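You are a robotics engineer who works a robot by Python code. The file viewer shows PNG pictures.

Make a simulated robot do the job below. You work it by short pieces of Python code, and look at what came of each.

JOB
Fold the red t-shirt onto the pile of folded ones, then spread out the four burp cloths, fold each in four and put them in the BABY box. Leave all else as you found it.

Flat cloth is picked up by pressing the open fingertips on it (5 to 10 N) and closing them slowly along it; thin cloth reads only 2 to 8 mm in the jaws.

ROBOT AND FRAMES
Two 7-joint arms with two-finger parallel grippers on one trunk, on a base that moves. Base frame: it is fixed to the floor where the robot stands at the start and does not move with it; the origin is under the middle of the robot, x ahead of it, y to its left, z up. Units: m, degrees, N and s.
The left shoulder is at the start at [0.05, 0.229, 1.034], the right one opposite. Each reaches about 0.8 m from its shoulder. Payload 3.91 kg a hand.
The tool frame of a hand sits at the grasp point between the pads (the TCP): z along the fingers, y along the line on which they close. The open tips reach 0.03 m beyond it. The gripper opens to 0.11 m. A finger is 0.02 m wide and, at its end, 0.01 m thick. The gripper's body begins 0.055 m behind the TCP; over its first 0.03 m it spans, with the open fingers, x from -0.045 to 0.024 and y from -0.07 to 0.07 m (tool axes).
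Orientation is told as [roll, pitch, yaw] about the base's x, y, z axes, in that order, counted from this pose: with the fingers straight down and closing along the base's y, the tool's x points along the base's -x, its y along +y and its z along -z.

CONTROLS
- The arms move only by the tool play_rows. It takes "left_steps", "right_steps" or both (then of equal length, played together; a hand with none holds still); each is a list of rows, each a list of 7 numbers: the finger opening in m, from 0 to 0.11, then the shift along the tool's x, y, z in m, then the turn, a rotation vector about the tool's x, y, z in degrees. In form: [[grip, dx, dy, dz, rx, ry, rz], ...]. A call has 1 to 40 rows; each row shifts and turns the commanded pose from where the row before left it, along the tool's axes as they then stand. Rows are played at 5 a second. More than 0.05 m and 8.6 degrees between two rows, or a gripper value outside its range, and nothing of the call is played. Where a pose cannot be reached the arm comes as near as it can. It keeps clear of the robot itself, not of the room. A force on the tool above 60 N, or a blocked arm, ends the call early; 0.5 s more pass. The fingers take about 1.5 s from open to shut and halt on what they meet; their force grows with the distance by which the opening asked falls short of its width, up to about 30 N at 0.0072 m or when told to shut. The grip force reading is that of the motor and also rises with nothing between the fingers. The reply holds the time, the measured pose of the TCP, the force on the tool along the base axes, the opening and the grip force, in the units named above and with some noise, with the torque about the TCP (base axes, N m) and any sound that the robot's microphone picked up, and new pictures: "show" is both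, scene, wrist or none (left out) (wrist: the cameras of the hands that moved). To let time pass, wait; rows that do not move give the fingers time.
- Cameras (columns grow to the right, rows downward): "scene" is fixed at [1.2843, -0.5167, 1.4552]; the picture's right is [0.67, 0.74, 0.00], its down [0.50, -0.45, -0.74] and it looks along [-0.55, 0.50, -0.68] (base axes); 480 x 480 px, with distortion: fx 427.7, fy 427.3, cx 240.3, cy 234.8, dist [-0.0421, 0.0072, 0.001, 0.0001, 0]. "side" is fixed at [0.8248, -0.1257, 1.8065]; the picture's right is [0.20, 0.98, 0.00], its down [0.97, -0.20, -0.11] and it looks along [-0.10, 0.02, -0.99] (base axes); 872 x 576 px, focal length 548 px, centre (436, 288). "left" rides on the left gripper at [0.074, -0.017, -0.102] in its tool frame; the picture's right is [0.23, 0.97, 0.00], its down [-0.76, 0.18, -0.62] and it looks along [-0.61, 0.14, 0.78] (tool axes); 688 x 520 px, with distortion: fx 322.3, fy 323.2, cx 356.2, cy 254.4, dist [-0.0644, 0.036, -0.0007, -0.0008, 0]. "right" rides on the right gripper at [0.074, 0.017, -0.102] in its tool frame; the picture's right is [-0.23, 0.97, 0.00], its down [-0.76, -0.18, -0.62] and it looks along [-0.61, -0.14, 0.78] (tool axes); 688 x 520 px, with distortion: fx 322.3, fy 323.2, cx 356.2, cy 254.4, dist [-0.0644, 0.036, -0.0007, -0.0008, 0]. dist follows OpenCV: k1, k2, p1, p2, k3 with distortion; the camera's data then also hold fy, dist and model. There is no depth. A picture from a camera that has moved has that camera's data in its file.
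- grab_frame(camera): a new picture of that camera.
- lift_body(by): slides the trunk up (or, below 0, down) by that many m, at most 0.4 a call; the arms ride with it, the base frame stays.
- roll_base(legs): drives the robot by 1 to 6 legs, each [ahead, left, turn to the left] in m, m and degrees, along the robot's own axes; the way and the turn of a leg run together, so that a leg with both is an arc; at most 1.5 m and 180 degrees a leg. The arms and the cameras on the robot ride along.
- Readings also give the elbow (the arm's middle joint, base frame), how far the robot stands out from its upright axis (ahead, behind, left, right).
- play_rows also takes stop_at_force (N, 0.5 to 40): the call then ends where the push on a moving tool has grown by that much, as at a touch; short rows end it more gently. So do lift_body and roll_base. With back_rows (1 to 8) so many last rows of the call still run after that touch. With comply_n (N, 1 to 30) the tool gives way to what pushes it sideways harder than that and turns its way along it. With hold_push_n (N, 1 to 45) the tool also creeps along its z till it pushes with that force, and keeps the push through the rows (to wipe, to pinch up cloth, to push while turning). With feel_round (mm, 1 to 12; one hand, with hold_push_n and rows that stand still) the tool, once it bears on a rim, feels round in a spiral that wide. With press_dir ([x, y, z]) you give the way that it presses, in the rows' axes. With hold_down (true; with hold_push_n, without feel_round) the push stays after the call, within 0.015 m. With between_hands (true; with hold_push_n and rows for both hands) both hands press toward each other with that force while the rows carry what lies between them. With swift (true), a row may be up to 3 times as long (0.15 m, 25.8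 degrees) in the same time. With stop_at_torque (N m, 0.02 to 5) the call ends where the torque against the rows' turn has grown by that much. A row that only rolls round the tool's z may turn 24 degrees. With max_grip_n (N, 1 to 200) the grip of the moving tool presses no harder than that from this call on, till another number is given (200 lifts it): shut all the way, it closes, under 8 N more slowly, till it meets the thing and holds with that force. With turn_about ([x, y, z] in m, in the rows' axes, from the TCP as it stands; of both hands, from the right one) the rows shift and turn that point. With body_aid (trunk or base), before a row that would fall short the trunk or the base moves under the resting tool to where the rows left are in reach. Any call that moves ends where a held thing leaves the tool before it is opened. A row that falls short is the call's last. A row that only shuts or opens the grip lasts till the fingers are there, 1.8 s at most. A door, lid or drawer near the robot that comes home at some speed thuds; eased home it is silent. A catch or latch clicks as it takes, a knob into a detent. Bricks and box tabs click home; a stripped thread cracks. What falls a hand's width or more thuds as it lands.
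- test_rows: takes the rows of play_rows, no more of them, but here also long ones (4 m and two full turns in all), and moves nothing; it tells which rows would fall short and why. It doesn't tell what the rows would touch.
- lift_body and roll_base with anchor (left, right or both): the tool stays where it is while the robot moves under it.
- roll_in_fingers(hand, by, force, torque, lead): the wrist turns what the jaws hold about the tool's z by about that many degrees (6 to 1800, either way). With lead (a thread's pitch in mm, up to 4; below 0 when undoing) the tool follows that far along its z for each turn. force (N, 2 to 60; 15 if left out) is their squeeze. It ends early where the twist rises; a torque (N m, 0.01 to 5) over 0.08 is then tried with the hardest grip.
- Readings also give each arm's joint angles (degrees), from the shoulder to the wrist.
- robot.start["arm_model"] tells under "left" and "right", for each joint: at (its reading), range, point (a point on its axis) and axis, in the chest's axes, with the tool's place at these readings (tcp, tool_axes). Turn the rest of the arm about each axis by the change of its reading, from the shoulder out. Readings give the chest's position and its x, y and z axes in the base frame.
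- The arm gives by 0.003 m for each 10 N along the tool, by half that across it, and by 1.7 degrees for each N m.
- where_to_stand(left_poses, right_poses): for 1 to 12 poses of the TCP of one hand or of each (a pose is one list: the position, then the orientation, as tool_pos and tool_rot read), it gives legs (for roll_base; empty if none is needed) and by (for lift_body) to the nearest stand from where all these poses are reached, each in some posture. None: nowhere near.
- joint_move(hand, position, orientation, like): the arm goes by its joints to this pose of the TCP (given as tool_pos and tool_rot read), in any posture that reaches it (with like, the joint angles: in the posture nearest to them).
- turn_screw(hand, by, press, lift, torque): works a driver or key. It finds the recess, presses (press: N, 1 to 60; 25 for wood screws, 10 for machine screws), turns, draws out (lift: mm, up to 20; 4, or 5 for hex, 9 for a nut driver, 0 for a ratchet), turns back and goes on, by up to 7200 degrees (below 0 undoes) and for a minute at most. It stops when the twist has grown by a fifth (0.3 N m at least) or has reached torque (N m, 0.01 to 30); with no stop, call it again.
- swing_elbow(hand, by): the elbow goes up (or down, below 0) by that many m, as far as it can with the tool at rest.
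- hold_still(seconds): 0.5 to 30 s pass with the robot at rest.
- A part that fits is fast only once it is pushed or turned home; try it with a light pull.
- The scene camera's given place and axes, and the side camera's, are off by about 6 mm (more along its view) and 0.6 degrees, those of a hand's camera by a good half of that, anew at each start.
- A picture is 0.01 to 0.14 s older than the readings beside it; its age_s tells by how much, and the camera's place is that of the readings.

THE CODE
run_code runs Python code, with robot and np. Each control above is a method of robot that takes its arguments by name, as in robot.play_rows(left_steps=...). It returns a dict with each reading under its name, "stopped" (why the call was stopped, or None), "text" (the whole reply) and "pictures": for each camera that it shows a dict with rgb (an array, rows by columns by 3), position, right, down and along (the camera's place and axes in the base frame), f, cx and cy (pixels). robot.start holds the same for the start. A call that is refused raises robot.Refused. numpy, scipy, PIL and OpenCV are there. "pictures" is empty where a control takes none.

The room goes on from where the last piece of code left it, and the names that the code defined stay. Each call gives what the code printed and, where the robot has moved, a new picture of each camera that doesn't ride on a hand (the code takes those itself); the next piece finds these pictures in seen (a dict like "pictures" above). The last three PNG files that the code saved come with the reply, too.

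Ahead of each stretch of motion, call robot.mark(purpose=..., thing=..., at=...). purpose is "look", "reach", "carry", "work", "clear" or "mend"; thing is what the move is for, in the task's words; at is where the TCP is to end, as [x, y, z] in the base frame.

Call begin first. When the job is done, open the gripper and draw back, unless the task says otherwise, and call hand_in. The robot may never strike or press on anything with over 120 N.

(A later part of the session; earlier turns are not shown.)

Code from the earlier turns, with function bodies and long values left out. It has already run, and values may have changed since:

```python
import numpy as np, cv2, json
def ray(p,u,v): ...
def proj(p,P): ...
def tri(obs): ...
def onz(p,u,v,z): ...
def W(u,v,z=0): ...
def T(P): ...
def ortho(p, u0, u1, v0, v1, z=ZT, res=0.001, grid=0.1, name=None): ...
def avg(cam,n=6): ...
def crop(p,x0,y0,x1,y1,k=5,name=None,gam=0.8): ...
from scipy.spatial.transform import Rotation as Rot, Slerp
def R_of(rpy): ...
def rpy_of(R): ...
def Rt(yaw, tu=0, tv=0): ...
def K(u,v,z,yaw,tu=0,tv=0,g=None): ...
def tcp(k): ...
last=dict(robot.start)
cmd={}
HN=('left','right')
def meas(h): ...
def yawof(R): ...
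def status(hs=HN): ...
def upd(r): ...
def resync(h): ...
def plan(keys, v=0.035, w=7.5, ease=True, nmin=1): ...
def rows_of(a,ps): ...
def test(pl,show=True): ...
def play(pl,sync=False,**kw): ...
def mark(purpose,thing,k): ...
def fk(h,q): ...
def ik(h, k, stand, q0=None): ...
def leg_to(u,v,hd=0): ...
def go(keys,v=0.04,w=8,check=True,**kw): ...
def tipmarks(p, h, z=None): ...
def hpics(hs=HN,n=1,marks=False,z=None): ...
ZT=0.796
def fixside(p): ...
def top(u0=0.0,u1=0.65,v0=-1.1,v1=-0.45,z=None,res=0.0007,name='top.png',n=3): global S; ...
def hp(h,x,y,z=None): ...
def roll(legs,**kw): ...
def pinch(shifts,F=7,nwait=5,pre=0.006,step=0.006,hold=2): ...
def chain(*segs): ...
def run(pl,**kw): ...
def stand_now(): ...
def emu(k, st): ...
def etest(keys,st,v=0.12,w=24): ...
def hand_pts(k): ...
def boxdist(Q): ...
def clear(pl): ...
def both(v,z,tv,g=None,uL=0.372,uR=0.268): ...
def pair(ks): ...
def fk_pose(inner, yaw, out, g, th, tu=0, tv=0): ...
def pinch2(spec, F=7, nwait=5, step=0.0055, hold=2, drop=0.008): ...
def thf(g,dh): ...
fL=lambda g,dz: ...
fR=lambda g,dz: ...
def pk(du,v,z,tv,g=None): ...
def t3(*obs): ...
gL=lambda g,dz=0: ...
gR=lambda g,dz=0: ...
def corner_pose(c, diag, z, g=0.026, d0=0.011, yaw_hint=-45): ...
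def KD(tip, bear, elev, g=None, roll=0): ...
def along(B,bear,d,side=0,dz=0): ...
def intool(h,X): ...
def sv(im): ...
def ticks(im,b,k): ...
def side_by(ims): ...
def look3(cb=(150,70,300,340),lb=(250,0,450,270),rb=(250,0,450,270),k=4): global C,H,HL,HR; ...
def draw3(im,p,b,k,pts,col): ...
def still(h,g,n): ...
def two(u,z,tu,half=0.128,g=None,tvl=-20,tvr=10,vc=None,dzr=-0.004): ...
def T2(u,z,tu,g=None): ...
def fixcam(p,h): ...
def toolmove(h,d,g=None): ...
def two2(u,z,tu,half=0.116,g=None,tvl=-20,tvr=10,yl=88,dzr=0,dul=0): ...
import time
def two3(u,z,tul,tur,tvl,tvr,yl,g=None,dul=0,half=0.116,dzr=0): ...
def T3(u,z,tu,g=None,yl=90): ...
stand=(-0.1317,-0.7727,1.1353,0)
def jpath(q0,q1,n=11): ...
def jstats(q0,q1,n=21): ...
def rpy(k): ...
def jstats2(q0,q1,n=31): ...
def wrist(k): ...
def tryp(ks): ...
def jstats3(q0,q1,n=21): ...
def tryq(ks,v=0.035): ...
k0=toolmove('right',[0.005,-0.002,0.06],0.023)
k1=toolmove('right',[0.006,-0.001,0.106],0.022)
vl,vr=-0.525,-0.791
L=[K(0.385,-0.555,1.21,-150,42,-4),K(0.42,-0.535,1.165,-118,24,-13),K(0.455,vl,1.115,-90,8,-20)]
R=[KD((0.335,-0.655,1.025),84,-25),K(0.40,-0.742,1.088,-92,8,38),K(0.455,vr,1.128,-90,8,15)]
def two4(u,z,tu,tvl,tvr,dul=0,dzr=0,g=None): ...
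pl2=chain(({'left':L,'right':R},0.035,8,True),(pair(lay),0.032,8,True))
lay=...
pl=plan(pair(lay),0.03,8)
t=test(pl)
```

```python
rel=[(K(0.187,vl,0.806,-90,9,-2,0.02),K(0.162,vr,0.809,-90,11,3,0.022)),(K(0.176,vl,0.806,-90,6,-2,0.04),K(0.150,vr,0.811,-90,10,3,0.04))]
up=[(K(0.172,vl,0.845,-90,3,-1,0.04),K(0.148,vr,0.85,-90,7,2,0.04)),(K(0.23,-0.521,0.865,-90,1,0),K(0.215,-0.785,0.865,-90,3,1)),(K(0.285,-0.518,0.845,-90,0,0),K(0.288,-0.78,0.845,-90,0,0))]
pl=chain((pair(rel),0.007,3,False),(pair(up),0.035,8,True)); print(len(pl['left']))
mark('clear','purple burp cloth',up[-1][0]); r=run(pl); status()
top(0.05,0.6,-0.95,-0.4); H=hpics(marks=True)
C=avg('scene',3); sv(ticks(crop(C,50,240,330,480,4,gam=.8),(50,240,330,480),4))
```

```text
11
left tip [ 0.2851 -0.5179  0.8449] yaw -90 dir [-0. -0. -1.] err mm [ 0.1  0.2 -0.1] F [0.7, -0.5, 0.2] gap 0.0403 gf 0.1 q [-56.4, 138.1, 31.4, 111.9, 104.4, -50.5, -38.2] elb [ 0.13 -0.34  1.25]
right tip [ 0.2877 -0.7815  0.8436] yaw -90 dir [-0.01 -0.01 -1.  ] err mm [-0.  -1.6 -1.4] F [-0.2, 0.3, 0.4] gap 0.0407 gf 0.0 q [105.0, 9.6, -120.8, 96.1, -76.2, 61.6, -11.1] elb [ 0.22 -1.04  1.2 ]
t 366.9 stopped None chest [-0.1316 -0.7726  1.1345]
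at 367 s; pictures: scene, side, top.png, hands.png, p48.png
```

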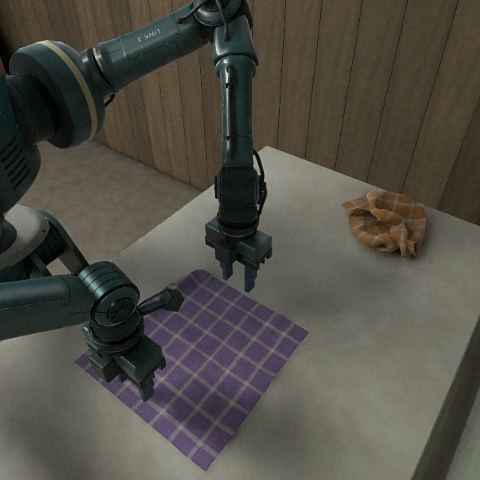

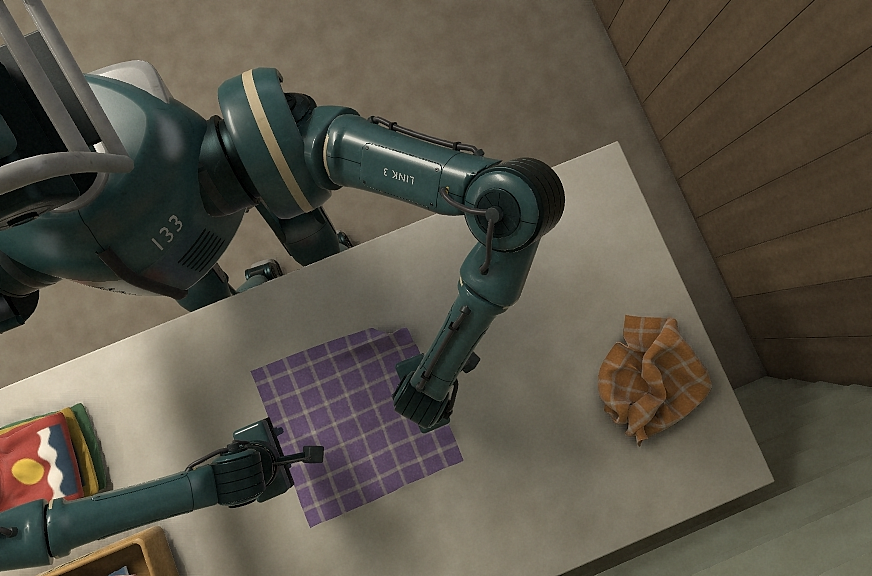

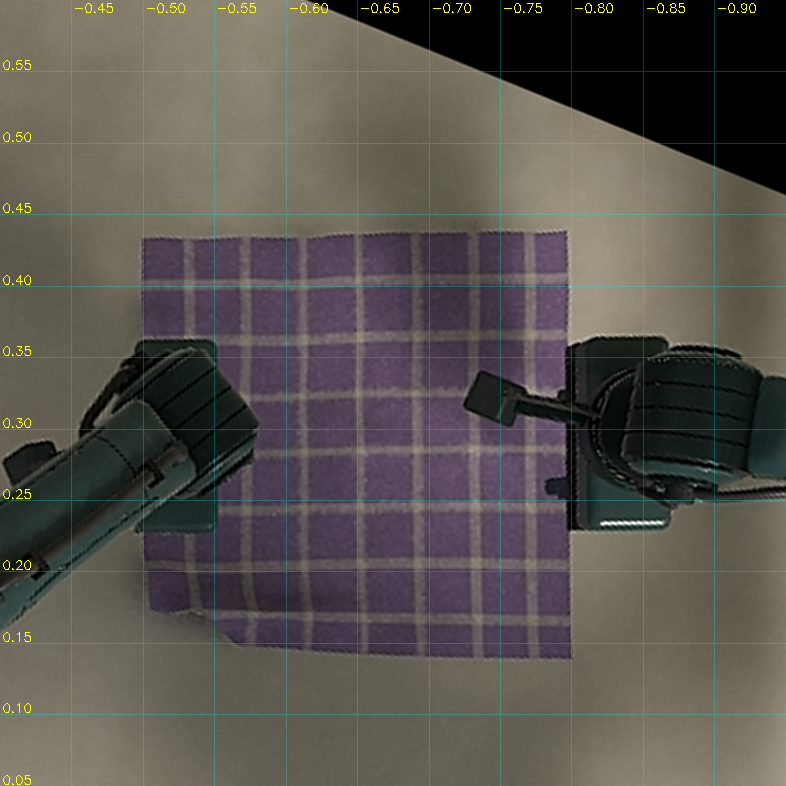

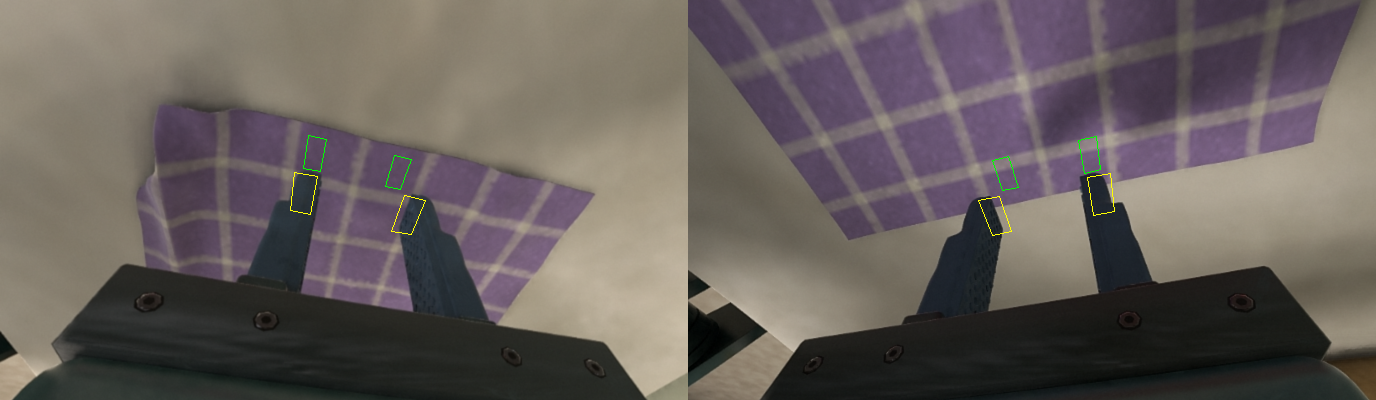

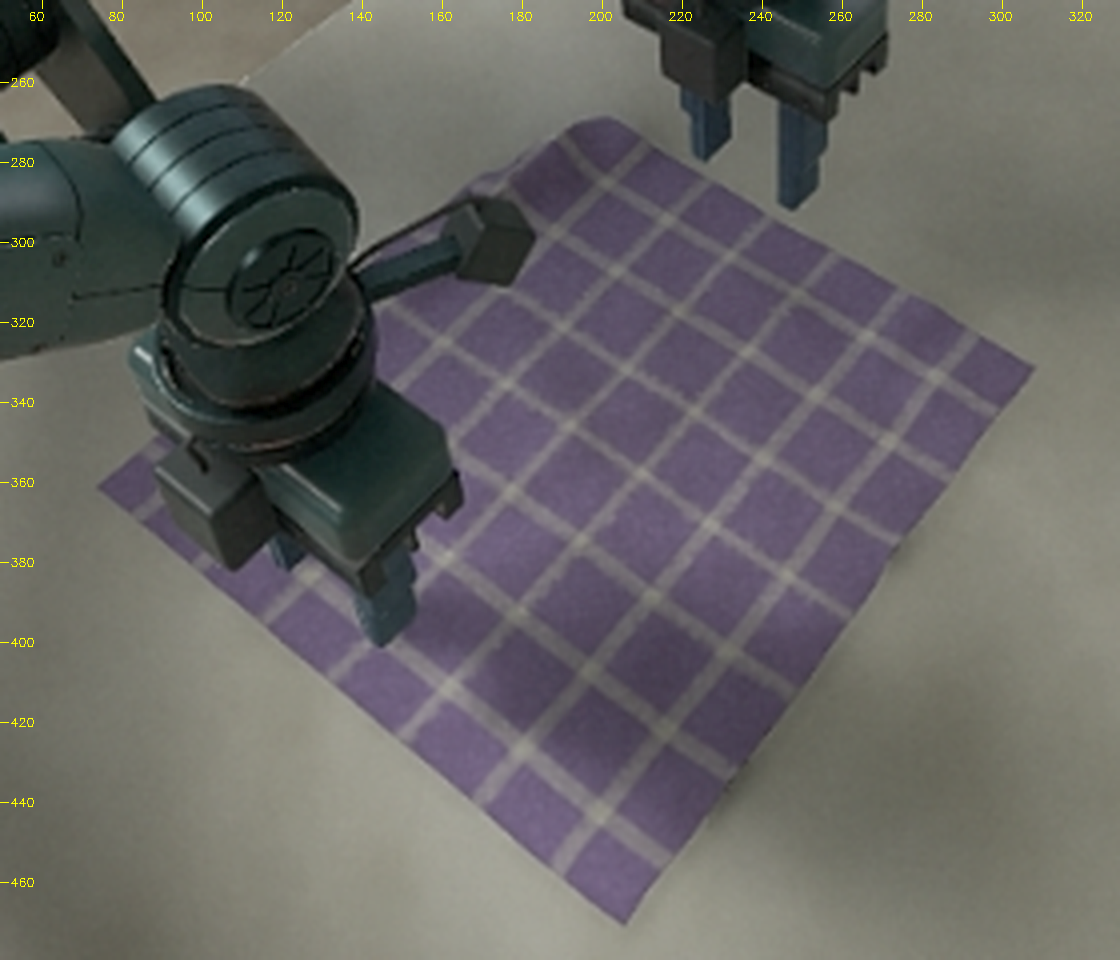

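```python
H={h:fixcam(avg(h,1),h) for h in HN}
for h,pts in (('left',[(595,194),(362,139),(297,122),(432,154)]),('right',[(161,240),(626,142),(360,195)])):
    print(h,[np.round(hp(h,*p,ZT+0.002),4) for p in pts])
a=hp('left',362,139,ZT+0.002); b=(hp('right',161,240,ZT+0.002)+hp('right',626,142,ZT+0.002))/2
kl,kr=K(a[0]+0.002,a[1]-0.018,0.807,-90,0,0,0.04),K(b[0],b[1]+0.018,0.806,-90,0,0,0.04); print(T(kl['tip']),T(kr['tip']))
mark('reach','purple burp cloth',kl); go({'left':[kl],'right':[kr]},0.02,8)
r=pinch({'left':0,'right':0},F=8); status(); hpics()
```

```text
left [array([ 0.4333, -0.5017,  0.798 ]), array([ 0.2826, -0.5032,  0.798 ]), array([ 0.2463, -0.5022,  0.798 ]), array([ 0.3236, -0.5022,  0.798 ])]
right [array([ 0.1458, -0.8037,  0.798 ]), array([ 0.4413, -0.8016,  0.798 ]), array([ 0.2878, -0.8013,  0.798 ])]
[ 0.2846 -0.5212  0.807 ] [ 0.2936 -0.7847  0.806 ]
left tip [ 0.2845 -0.5219  0.7988] yaw -90 dir [ 0.    0.01 -1.  ] err mm [-0.   0.1  3.1] F [-0.3, 0.8, 10.2] gap 0.0057 gf 3.7 q [-63.6, 141.5, 30.3, 109.4, 99.3, -44.7, -34.2] elb [ 0.15 -0.36  1.23]
right tip [ 0.2928 -0.7848  0.8001] yaw -90 dir [ 0.  0. -1.] err mm [-0.2  0.   1.9] F [-1.0, 0.3, 6.4] gap 0.0023 gf 30.1 q [100.4, 8.3, -124.4, 93.2, -79.8, 57.1, -11.1] elb [ 0.22 -1.03  1.18]
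t 377.2 stopped None chest [-0.1329 -0.7728  1.1349]
at 377 s; pictures: scene, side, hands.png
```

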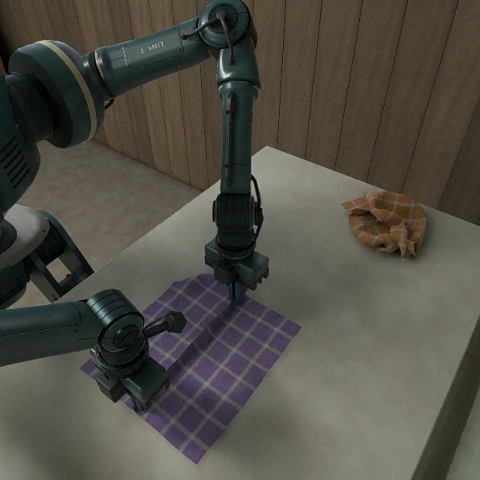

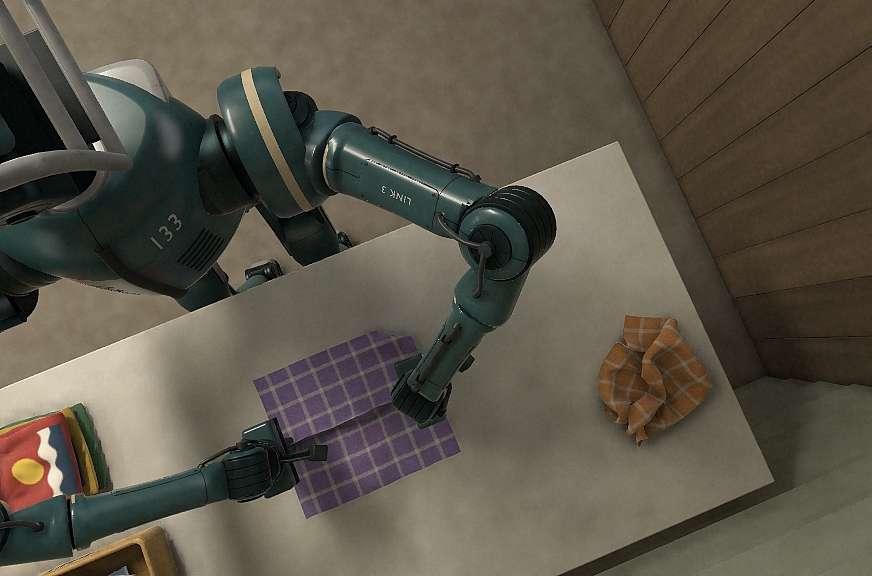

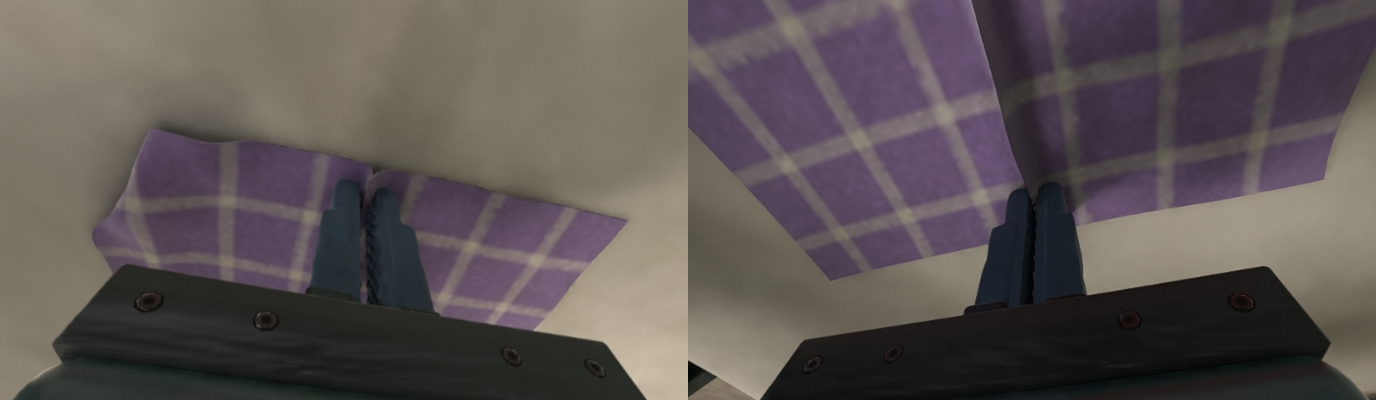

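```python
vL,vR=-0.5215,-0.785
def T4(u,z,tu,g=None,du=0): return K(u-du,vL,z,-90,tu,0,g),K(u+du,vR,z,-90,tu,0,g)
e=(K(0.2845,vL,0.7995,-90,0,0),K(0.293,vR,0.801,-90,0,0))
pl0={'left':[dict(e[0],g=0.0)]*3,'right':[dict(e[1],g=0.0)]*3}
mark('work','purple burp cloth',T4(0.21,0.812,15)[0]); r=play(pl0); status()
up=[T4(0.292,0.85,0,du=.003),T4(0.322,0.92,3,du=.001),T4(0.377,0.955,6)]
lay=[T4(0.347,0.932,10),T4(0.307,0.905,12),T4(0.257,0.858,14),T4(0.21,0.812,15)]
pl=chain((pair(up),0.03,8,True),(pair(lay),0.028,8,True)); print(len(pl['left']),clear(pl))
if last['left_grasp_force']>20 and last['left_finger_gap']>0.0012:
    r=run(pl); status(); top(0.05,0.6,-0.95,-0.4); hpics()
```

```text
left tip [ 0.2842 -0.5202  0.7993] yaw -90 dir [-0.01  0.   -1.  ] err mm [-0.6  1.2 -0.2] F [0.6, -0.4, 0.1] gap 0.0023 gf 29.9 q [-63.5, 141.0, 30.4, 109.3, 100.1, -45.1, -35.3] elb [ 0.15 -0.36  1.23]
right tip [ 0.2932 -0.7852  0.8002] yaw -90 dir [ 0.  0. -1.] err mm [ 0.3 -0.1 -0.8] F [-0.8, 0.7, 2.8] gap 0.0023 gf 30.6 q [100.5, 8.4, -124.4, 93.4, -79.8, 57.1, -11.1] elb [ 0.22 -1.03  1.18]
t 377.9 stopped None chest [-0.1317 -0.7727  1.1344]
18 {'left': (np.float64(0.473), np.float64(0.08)), 'right': (np.float64(0.212), np.float64(0.08))}
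left tip [ 0.2097 -0.5202  0.8117] yaw -90 dir [ 0.26 -0.   -0.97] err mm [-0.5  1.2 -0.3] F [0.3, -1.1, -0.4] gap 0.0023 gf 29.6 q [-56.7, 129.5, 21.9, 137.0, 52.8, -46.5, 4.4] elb [ 0.1  -0.31  1.23]
right tip [ 0.21   -0.7855  0.8106] yaw -90 dir [ 0.25 -0.   -0.97] err mm [ 0.1 -0.5 -1.4] F [-0.2, -0.1, -0.2] gap 0.0023 gf 30.1 q [108.3, 3.2, -128.6, 120.2, -108.2, 55.5, 31.6] elb [ 0.22 -1.    1.22]
t 382.0 stopped None chest [-0.132  -0.7723  1.1357]
at 382 s; pictures: scene, side, top.png, hands.png
```

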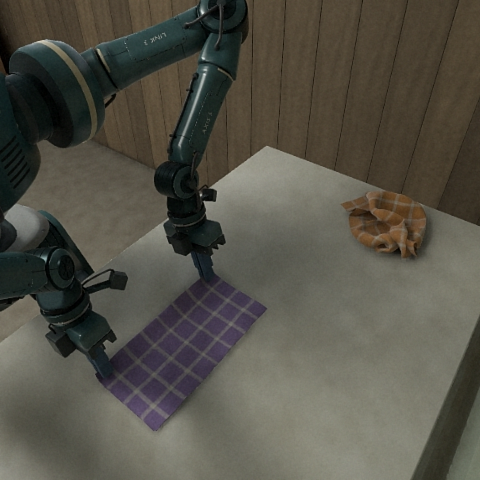

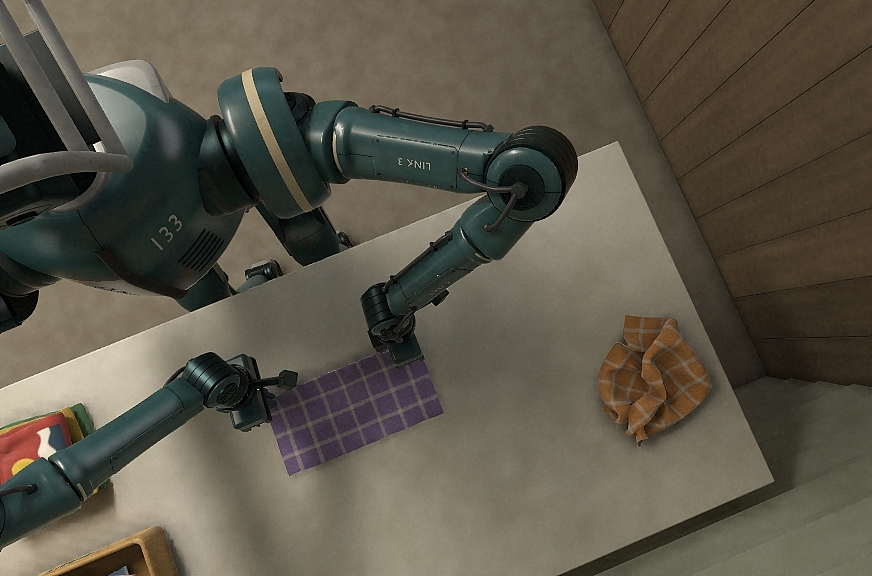

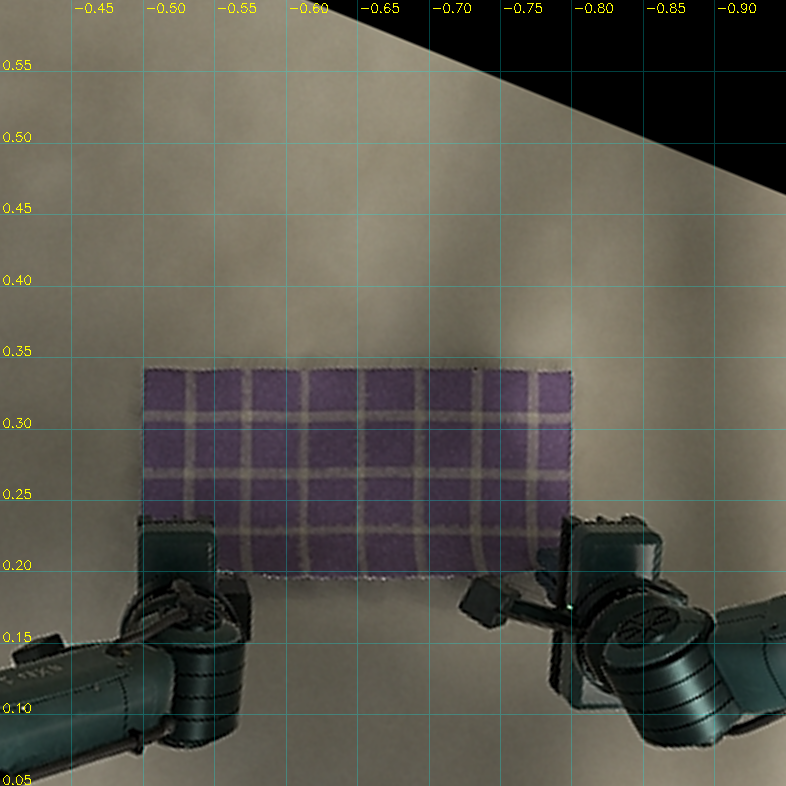

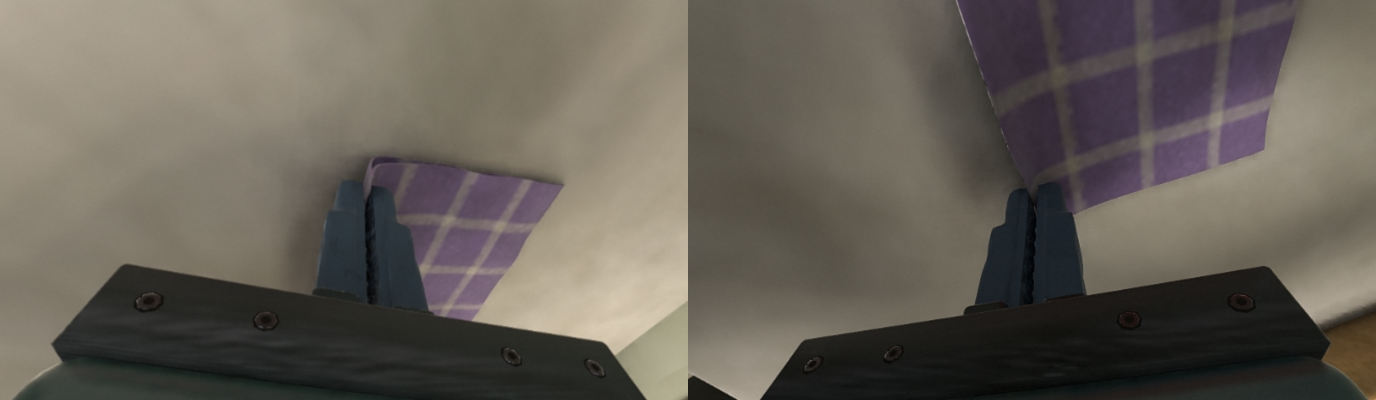

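```python
top(0.27,0.56,-0.30,-0.01,z=ZT+0.003,res=0.0003,n=8)
C=avg('scene',6); sv(ticks(crop(C,330,180,440,270,10,gam=.8),(330,180,440,270),10))
```

```text
at 382 s; pictures: top.png, p49.png
```

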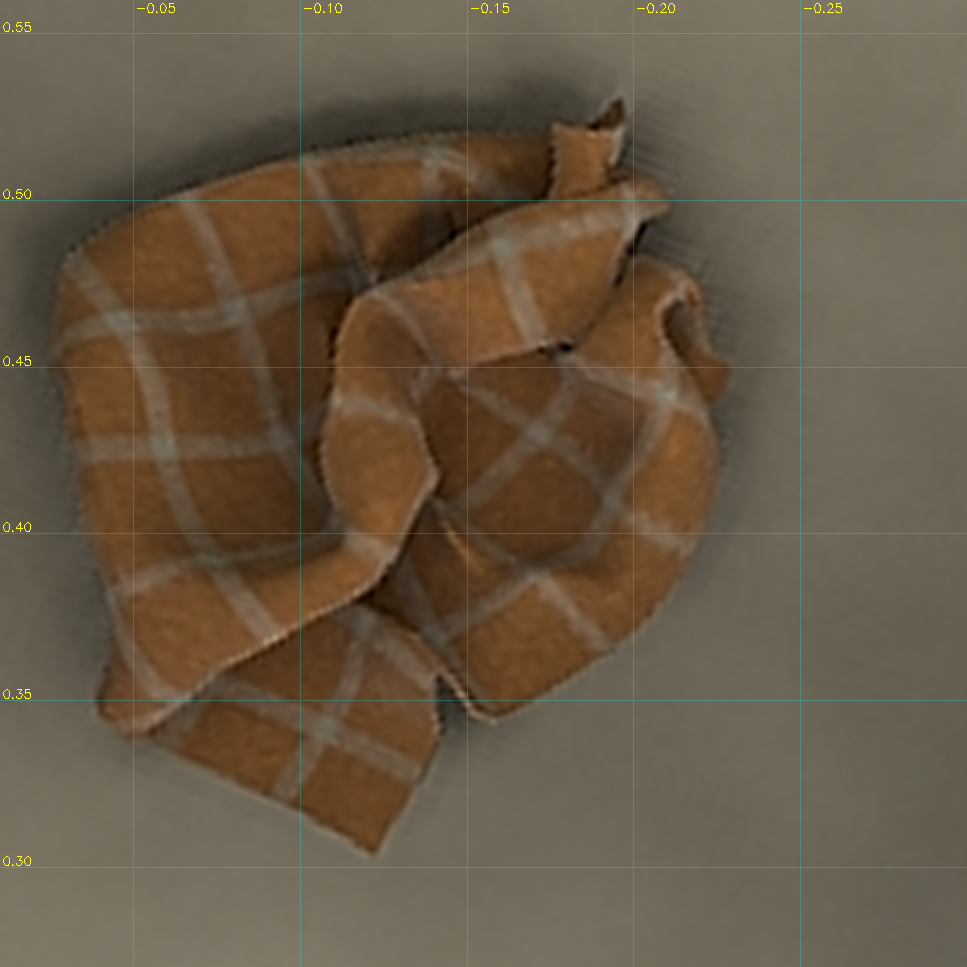

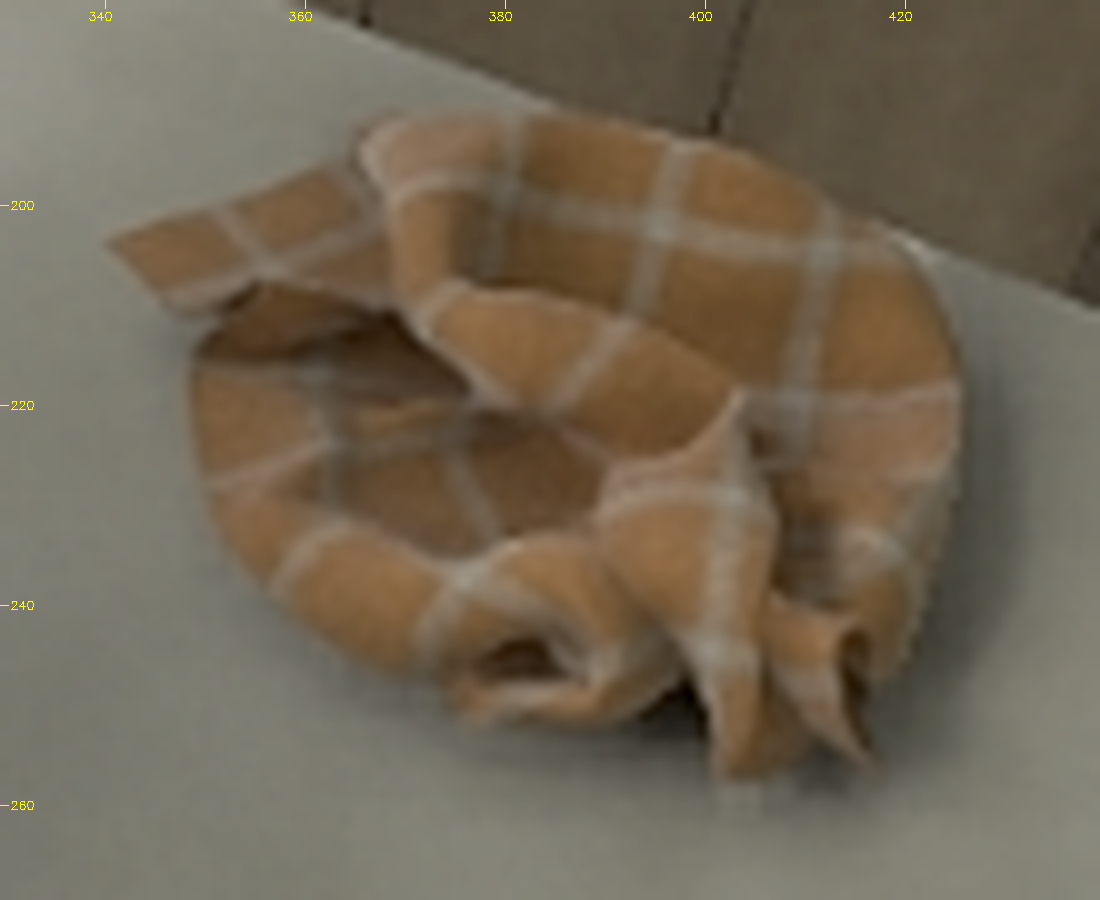

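```python
kO=K(0.327,-0.118,0.875,-72,0,0,0.036); kO2=K(0.33,-0.114,0.80,-72,0,0,0.036)
relL=K(0.195,vL,0.811,-90,12,0,0.036); upL=K(0.192,-0.515,0.865,-90,7,0,0.036)
def tryo(ways,v=0.04):
    pl=chain(({'left':[relL]},0.006,3,False),({'left':[upL]+ways+[kO]},v,8,True),({'left':[kO2]},0.03,8,False))
    return len(pl['left']),test(pl,False)['text'][:170]
for ways in ([],[K(0.17,-0.35,0.92,-82,0,0)],[K(0.12,-0.36,0.92,-82,0,0)],[K(0.12,-0.30,0.9,-82,0,0)],[K(0.08,-0.30,0.9,-82,0,0)],[K(0.13,-0.38,0.9,-82,0,0),K(0.08,-0.25,0.9,-78,0,0)],[K(0.13,-0.38,0.9,-82,0,0),K(0.14,-0.2,0.9,-78,0,0)]):
    print([np.round(T(k['tip']),2) for k in ways],tryo(ways))
q0=np.array(last['left_joint angles'])
for seed in ([85,50,-110,25,100,-65,-90],[-64,130,30,25,100,-65,-90]):
    q1,e1,e2,el=ik('left',kO,stand,seed); print(np.round(q1),round(e1,1),round(e2,1),np.round(jstats2(q0,q1),3))
    q1,e1,e2,el=ik('left',kO2,stand,seed); print(np.round(q1),round(e1,1),round(e2,1))
```

```text
[] (20, 'left hand would fall short: row 17, 18, 19, 20 (row 17: joint 1, 5 at its end (1 is at the shoulder); short by 0.005 m and 0.0 degrees; another posture of the arm reaches')
[array([ 0.17, -0.35,  0.92])] (21, 'every row is in reach')
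[array([ 0.12, -0.36,  0.92])] (22, 'left hand would fall short: row 19, 20, 21, 22 (row 19: joint 1 at its end (1 is at the shoulder); short by 0.005 m and 0.0 degrees; another posture of the arm reaches th')
[array([ 0.12, -0.3 ,  0.9 ])] (22, 'every row is in reach')
[array([ 0.08, -0.3 ,  0.9 ])] (23, 'every row is in reach')
[array([ 0.13, -0.38,  0.9 ]), array([ 0.08, -0.25,  0.9 ])] (24, 'every row is in reach')
[array([ 0.13, -0.38,  0.9 ]), array([ 0.14, -0.2 ,  0.9 ])] (23, 'every row is in reach')
code116:8: RuntimeWarning: invalid value encountered in arccos
  return dev,tip[:,2].min(),tip[:,1].max(),tip[:,0].min(),np.degrees(np.arccos(-D[:,2])).max(),np.linalg.norm(np.diff(P,axis=0),axis=1).sum()
[  92.   64. -108.   37.  104.  -81. -100.] 0.0 0.0 [ 0.15   0.775 -0.103  0.19     nan  0.679  0.035  0.221]
[  78.   56. -104.   22.  110.  -75. -107.] 0.0 0.0
[ -64.  129.    0.   43.  158.  -64. -110.] 4.7 1.6 [ 0.071  0.777 -0.12   0.209 19.661  0.456  0.035  0.076]
[ -64.  126.   -0.   56.  153.  -46. -107.] 26.6 7.5
at 382 s; pictures: scene, side
```

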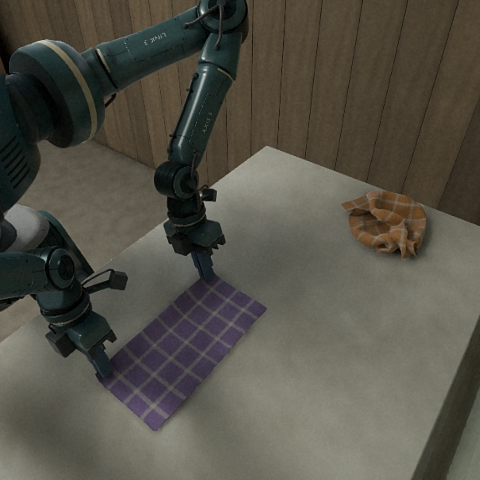

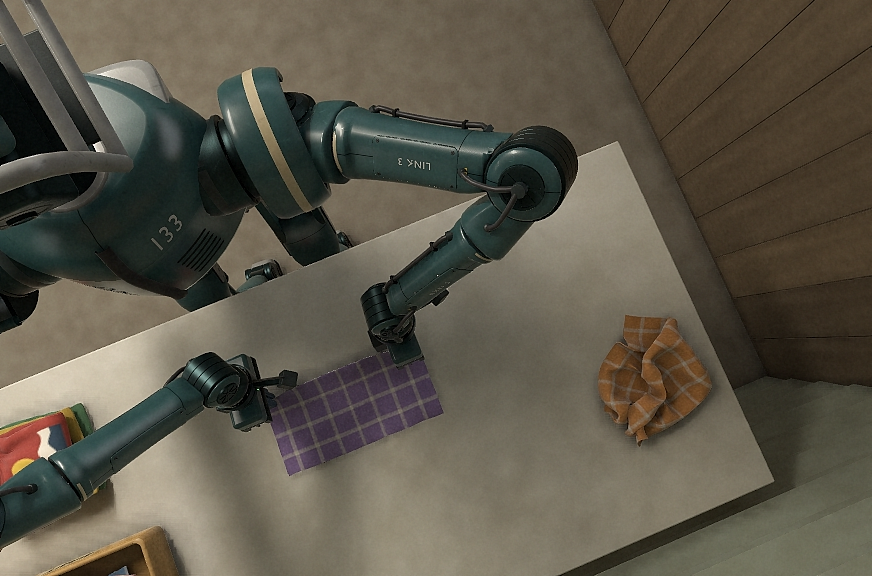

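```python
rel=[(relL,K(0.194,vR,0.811,-90,13,0,0.036))]
L=[upL,K(0.165,-0.44,0.895,-86,3,0),K(0.135,-0.365,0.90,-84,0,0),K(0.12,-0.30,0.9,-82,0,0)]
R=[K(0.188,vR,0.86,-97,10,0,0.045),K(0.188,-0.742,0.885,-125,6,0,0.06),K(0.193,-0.69,0.88,-155,2,0,0.08),K(0.2,-0.652,0.85,-180,0,0,0.09)]
pl=chain((pair(rel),0.006,3,False),({'left':L,'right':R},0.04,8,True)); print(len(pl['left']),clear(pl))
print(np.round([np.linalg.norm(a['tip']-b['tip']) for a,b in zip(pl['left'],pl['right'])],2))
mark('reach','purple burp cloth',R[-1]); r=run(pl); status()
top(0.05,0.6,-0.95,-0.4); H=hpics(('right',),marks=True)
pl=chain(({'left':[kO]},0.04,8,True),({'left':[kO2]},0.03,8,False)); test(pl)
```

```text
17 {'left': (np.float64(0.481), np.float64(0.081)), 'right': (np.float64(0.229), np.float64(0.081))}
[0.26 0.26 0.26 0.26 0.27 0.28 0.29 0.3  0.3  0.31 0.32 0.32 0.33 0.34
 0.35 0.36 0.36]
left tip [ 0.1196 -0.2994  0.8995] yaw -82 dir [ 0. -0. -1.] err mm [-0.5  0.5 -0.5] F [0.6, -0.2, 0.0] gap 0.0361 gf 0.1 q [17.6, 125.8, -47.4, 125.1, 108.5, -51.7, -74.0] elb [-0.12 -0.28  1.3 ]
right tip [ 0.2006 -0.6533  0.8478] yaw 180 dir [-0.   -0.01 -1.  ] err mm [ 0.8 -1.1 -2.2] F [-0.3, 0.4, 0.4] gap 0.0889 gf 0.0 q [107.3, -13.1, -117.5, 91.3, -71.1, 60.0, 95.5] elb [ 0.21 -0.91  1.21]
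t 385.9 stopped None chest [-0.1317 -0.7726  1.1347]
TEST every row is in reach
at 386 s; pictures: scene, side, top.png, hands.png
```

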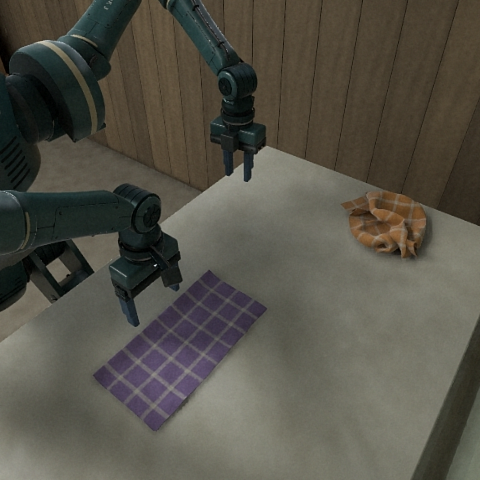

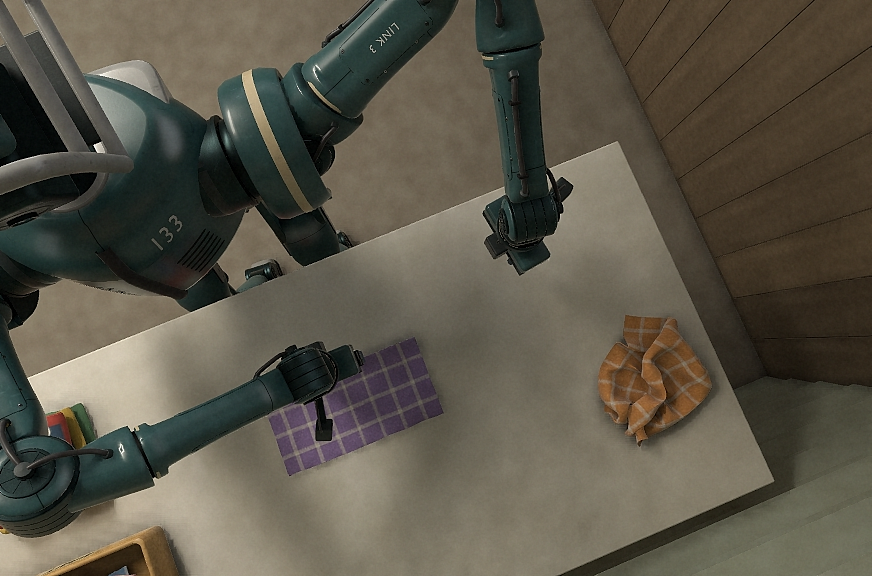

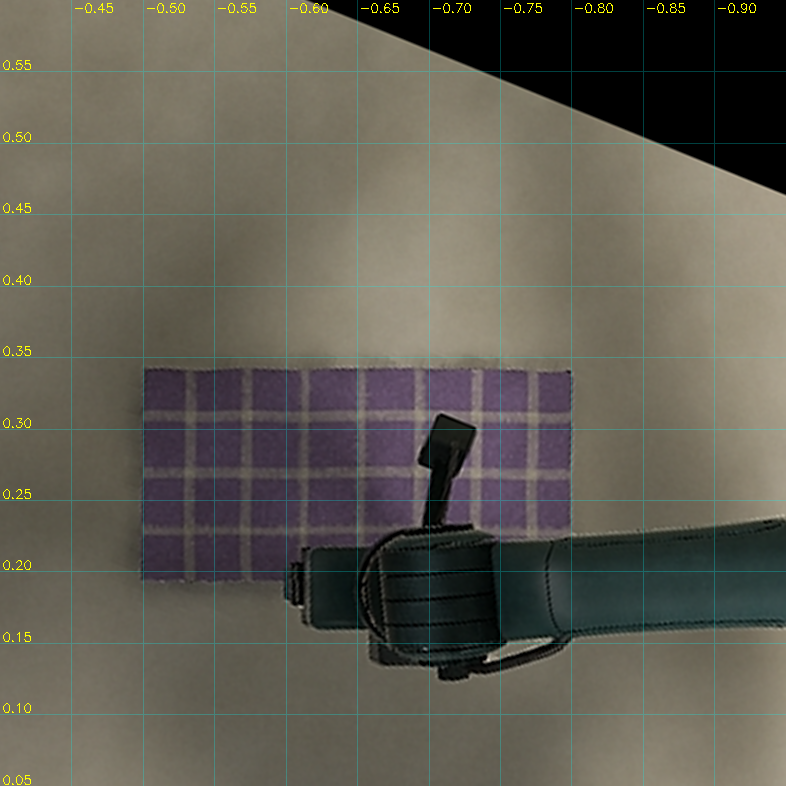

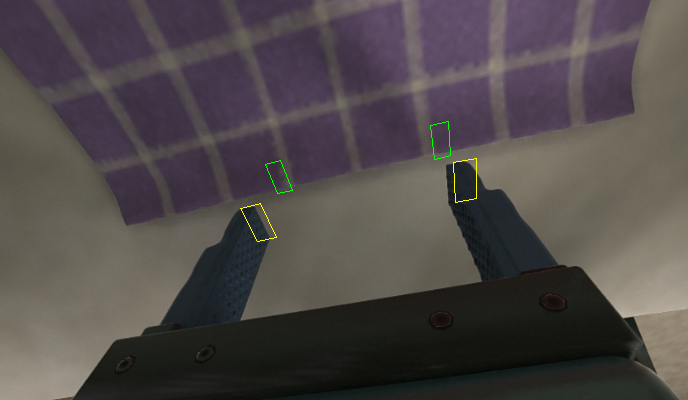

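```python
H['right']=fixcam(avg('right',2),'right')
a,b=hp('right',127,225,ZT+0.006),hp('right',634,113,ZT+0.006); print(a,b,(a+b)/2, hp('right',360,173,ZT+0.006))
chk=[K(0.33,-0.14,0.95,-72,0,0),K(0.42,-0.5,0.9,-80,0,0),K(0.487,-0.63,0.812,-90,0,0)]
for v in (0.025,0.03,0.035,0.04,0.045):
    pl=chain(({'left':[kO]},v,8,True),({'left':[kO2]},0.03,8,False),({'left':chk},0.06,12,False)); print(v,len(pl['left']),test(pl,False)['text'][:200])
```

```text
[ 0.195  -0.4992  0.802 ] [ 0.193  -0.8097  0.802 ] [ 0.194  -0.6545  0.802 ] [ 0.1933 -0.6578  0.802 ]
0.025 28 every row is in reach
0.03 26 every row is in reach
0.035 25 every row is in reach
0.04 24 every row is in reach
0.045 23 every row is in reach
at 386 s; pictures: scene, side
```

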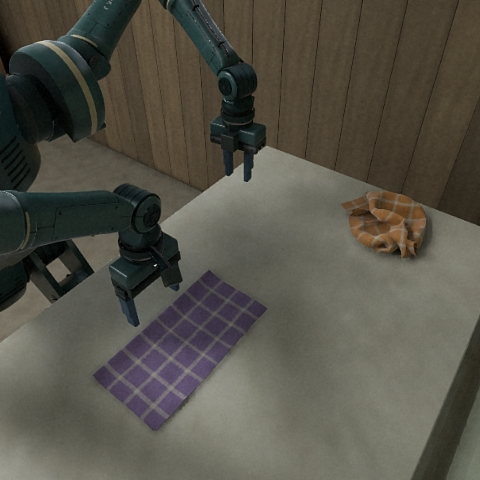

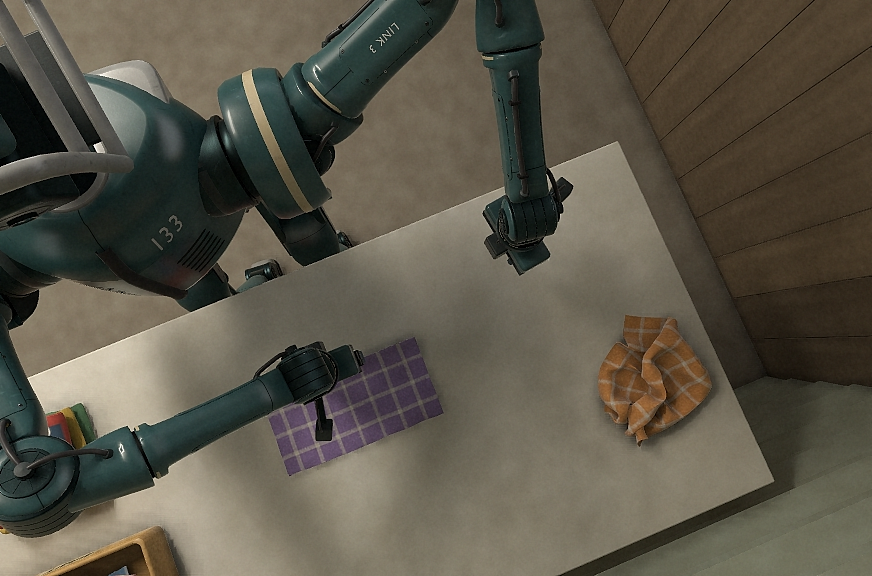

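```python
k=K(0.1995,-0.6525,0.807,-180,0,0,0.09)
mark('work','purple burp cloth',k); go({'right':[k]},0.02,8)
r=pinch({'right':0},F=7,step=0.009); status()
top(0.05,0.45,-0.85,-0.45,res=0.0005); H=hpics(('right',))
C=avg('scene',3); sv(ticks(crop(C,60,250,300,450,4,gam=.8),(60,250,300,450),4))
```

```text
left tip [ 0.1194 -0.2998  0.8998] yaw -82 dir [ 0. -0. -1.] err mm [-0.7  0.1 -0.2] F [0.8, -0.3, -0.2] gap 0.0361 gf 0.2 q [17.5, 125.8, -47.4, 125.1, 108.3, -51.6, -73.8] elb [-0.12 -0.28  1.3 ]
right tip [ 0.2009 -0.6529  0.8005] yaw 180 dir [-0.   -0.01 -1.  ] err mm [-0.   0.1  2.2] F [-0.1, 0.4, 7.3] gap 0.003 gf 27.2 q [99.6, -14.2, -120.2, 88.5, -78.1, 58.7, 97.0] elb [ 0.21 -0.91  1.18]
t 392.8 stopped None chest [-0.132  -0.7726  1.1353]
at 393 s; pictures: scene, side, top.png, hands.png, p50.png
```

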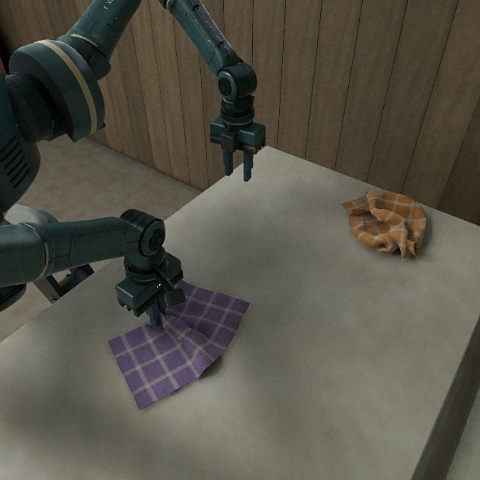

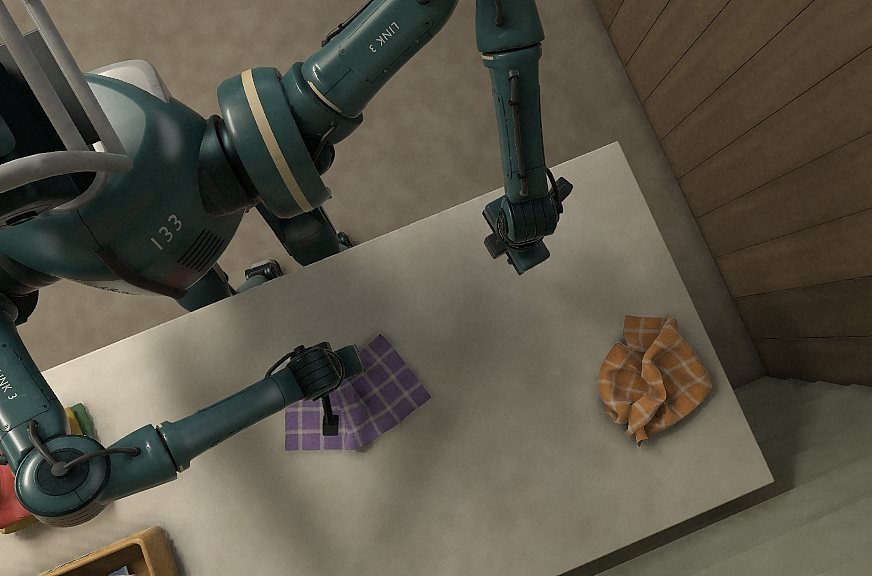

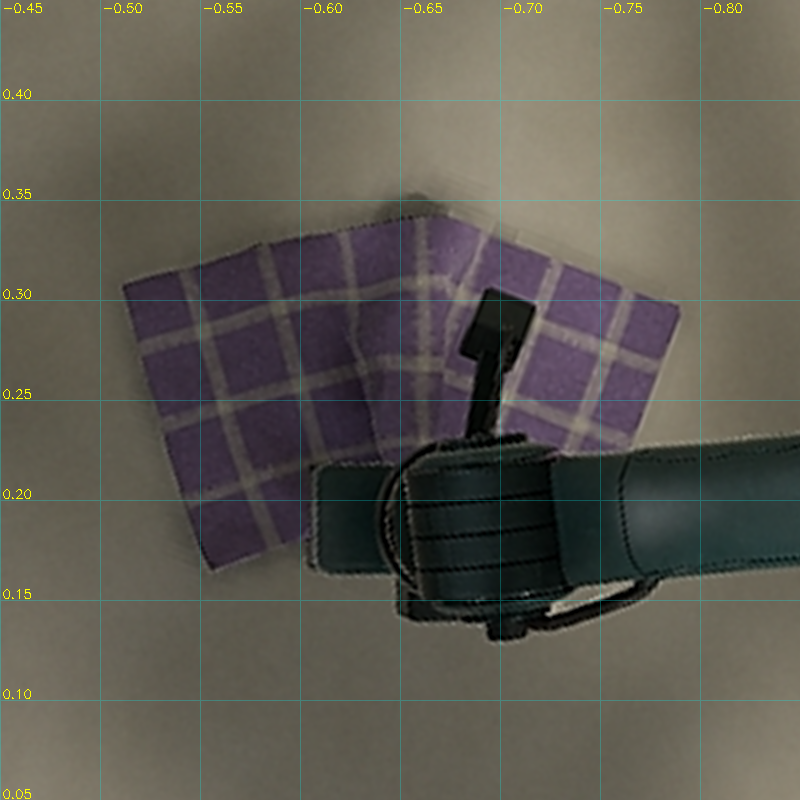

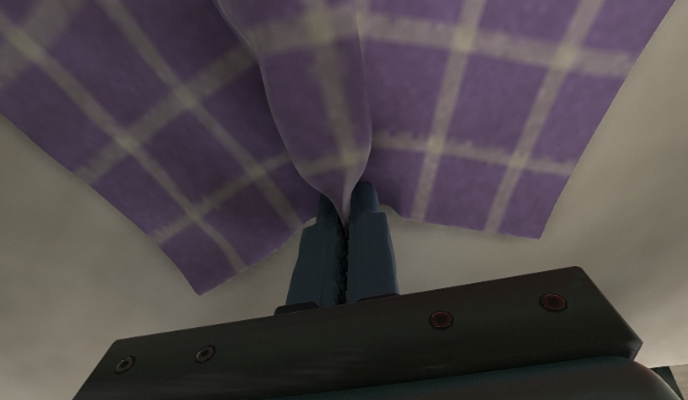

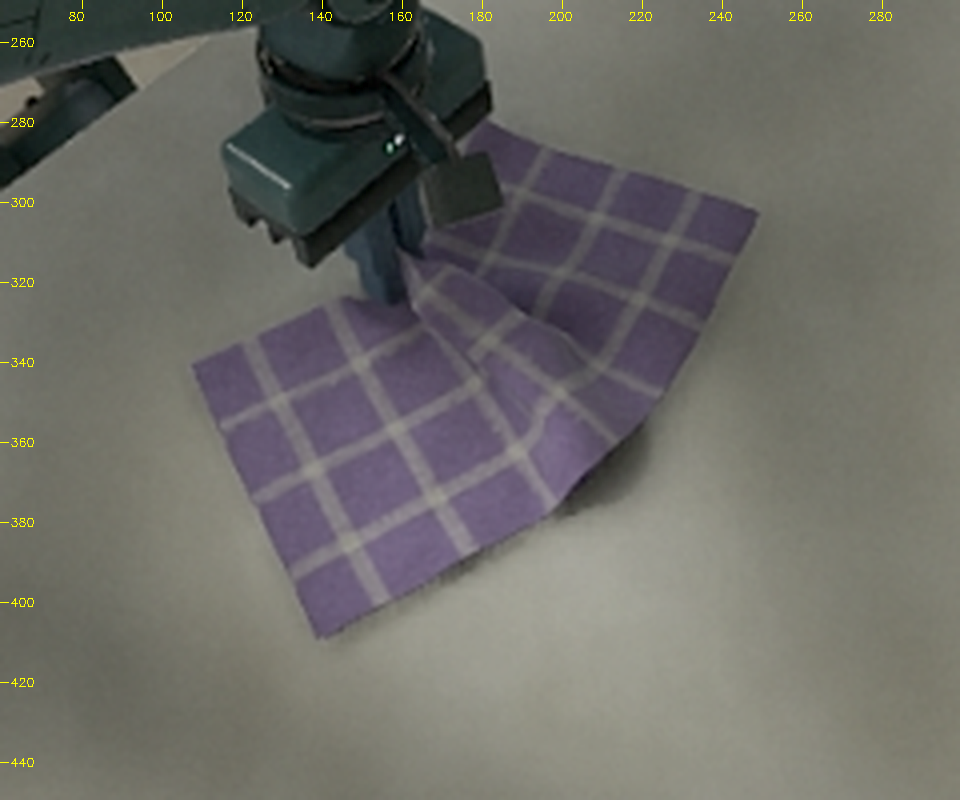

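```python
ks=[K(0.2005,-0.653,0.806,-180,0,0,0.014)]
ks2=[K(0.201,-0.653,0.835,-180,0,0,0.03),K(0.23,-0.652,0.855,-180,0,0,0.045),K(0.263,-0.651,0.842,-180,0,0,0.054)]
l0=dict(cmd['left']); kO=K(0.322,-0.122,0.862,-72,0,0,0.036)
def mix(a,b,s): return dict(tip=a['tip']+(b['tip']-a['tip'])*s,R=Slerp([0,1],Rot.from_matrix([a['R'],b['R']]))(s).as_matrix(),g=b['g'])
pl=chain(({'right':ks,'left':[l0]},0.004,8,False),({'right':ks2,'left':[mix(l0,kO,.3),mix(l0,kO,.68),kO]},0.033,8,True)); print(len(pl['left']))
mark('reach','purple burp cloth',ks2[-1]); r=run(pl); status()
H=hpics(marks=True); C=avg('scene',3); sv(ticks(crop(C,60,250,300,450,4,gam=.8),(60,250,300,450),4))
```

```text
12
TEST left hand would fall short: row 12 (row 12: joint 1 at its end (1 is at the shoulder); short by 0.005 m and 0.0 degrees; another posture of the arm reaches the last pose; with body_aid the robot looks for a place from which the rows are in reach)
Traceback (most recent call last):
  File "code141", line 6, in <module>
    mark('reach','purple burp cloth',ks2[-1]); r=run(pl); status()
                                                 ~~~^^^^
  File "code18", line 12, in run
    if 'every row is in reach' not in t: print('TEST',t); raise RuntimeError('unreachable')
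                                                          ^^^^^^^^^^^^^^^^^^^^^^^^^^^^^^^^^
RuntimeError: unreachable
at 393 s; pictures: scene, side
```

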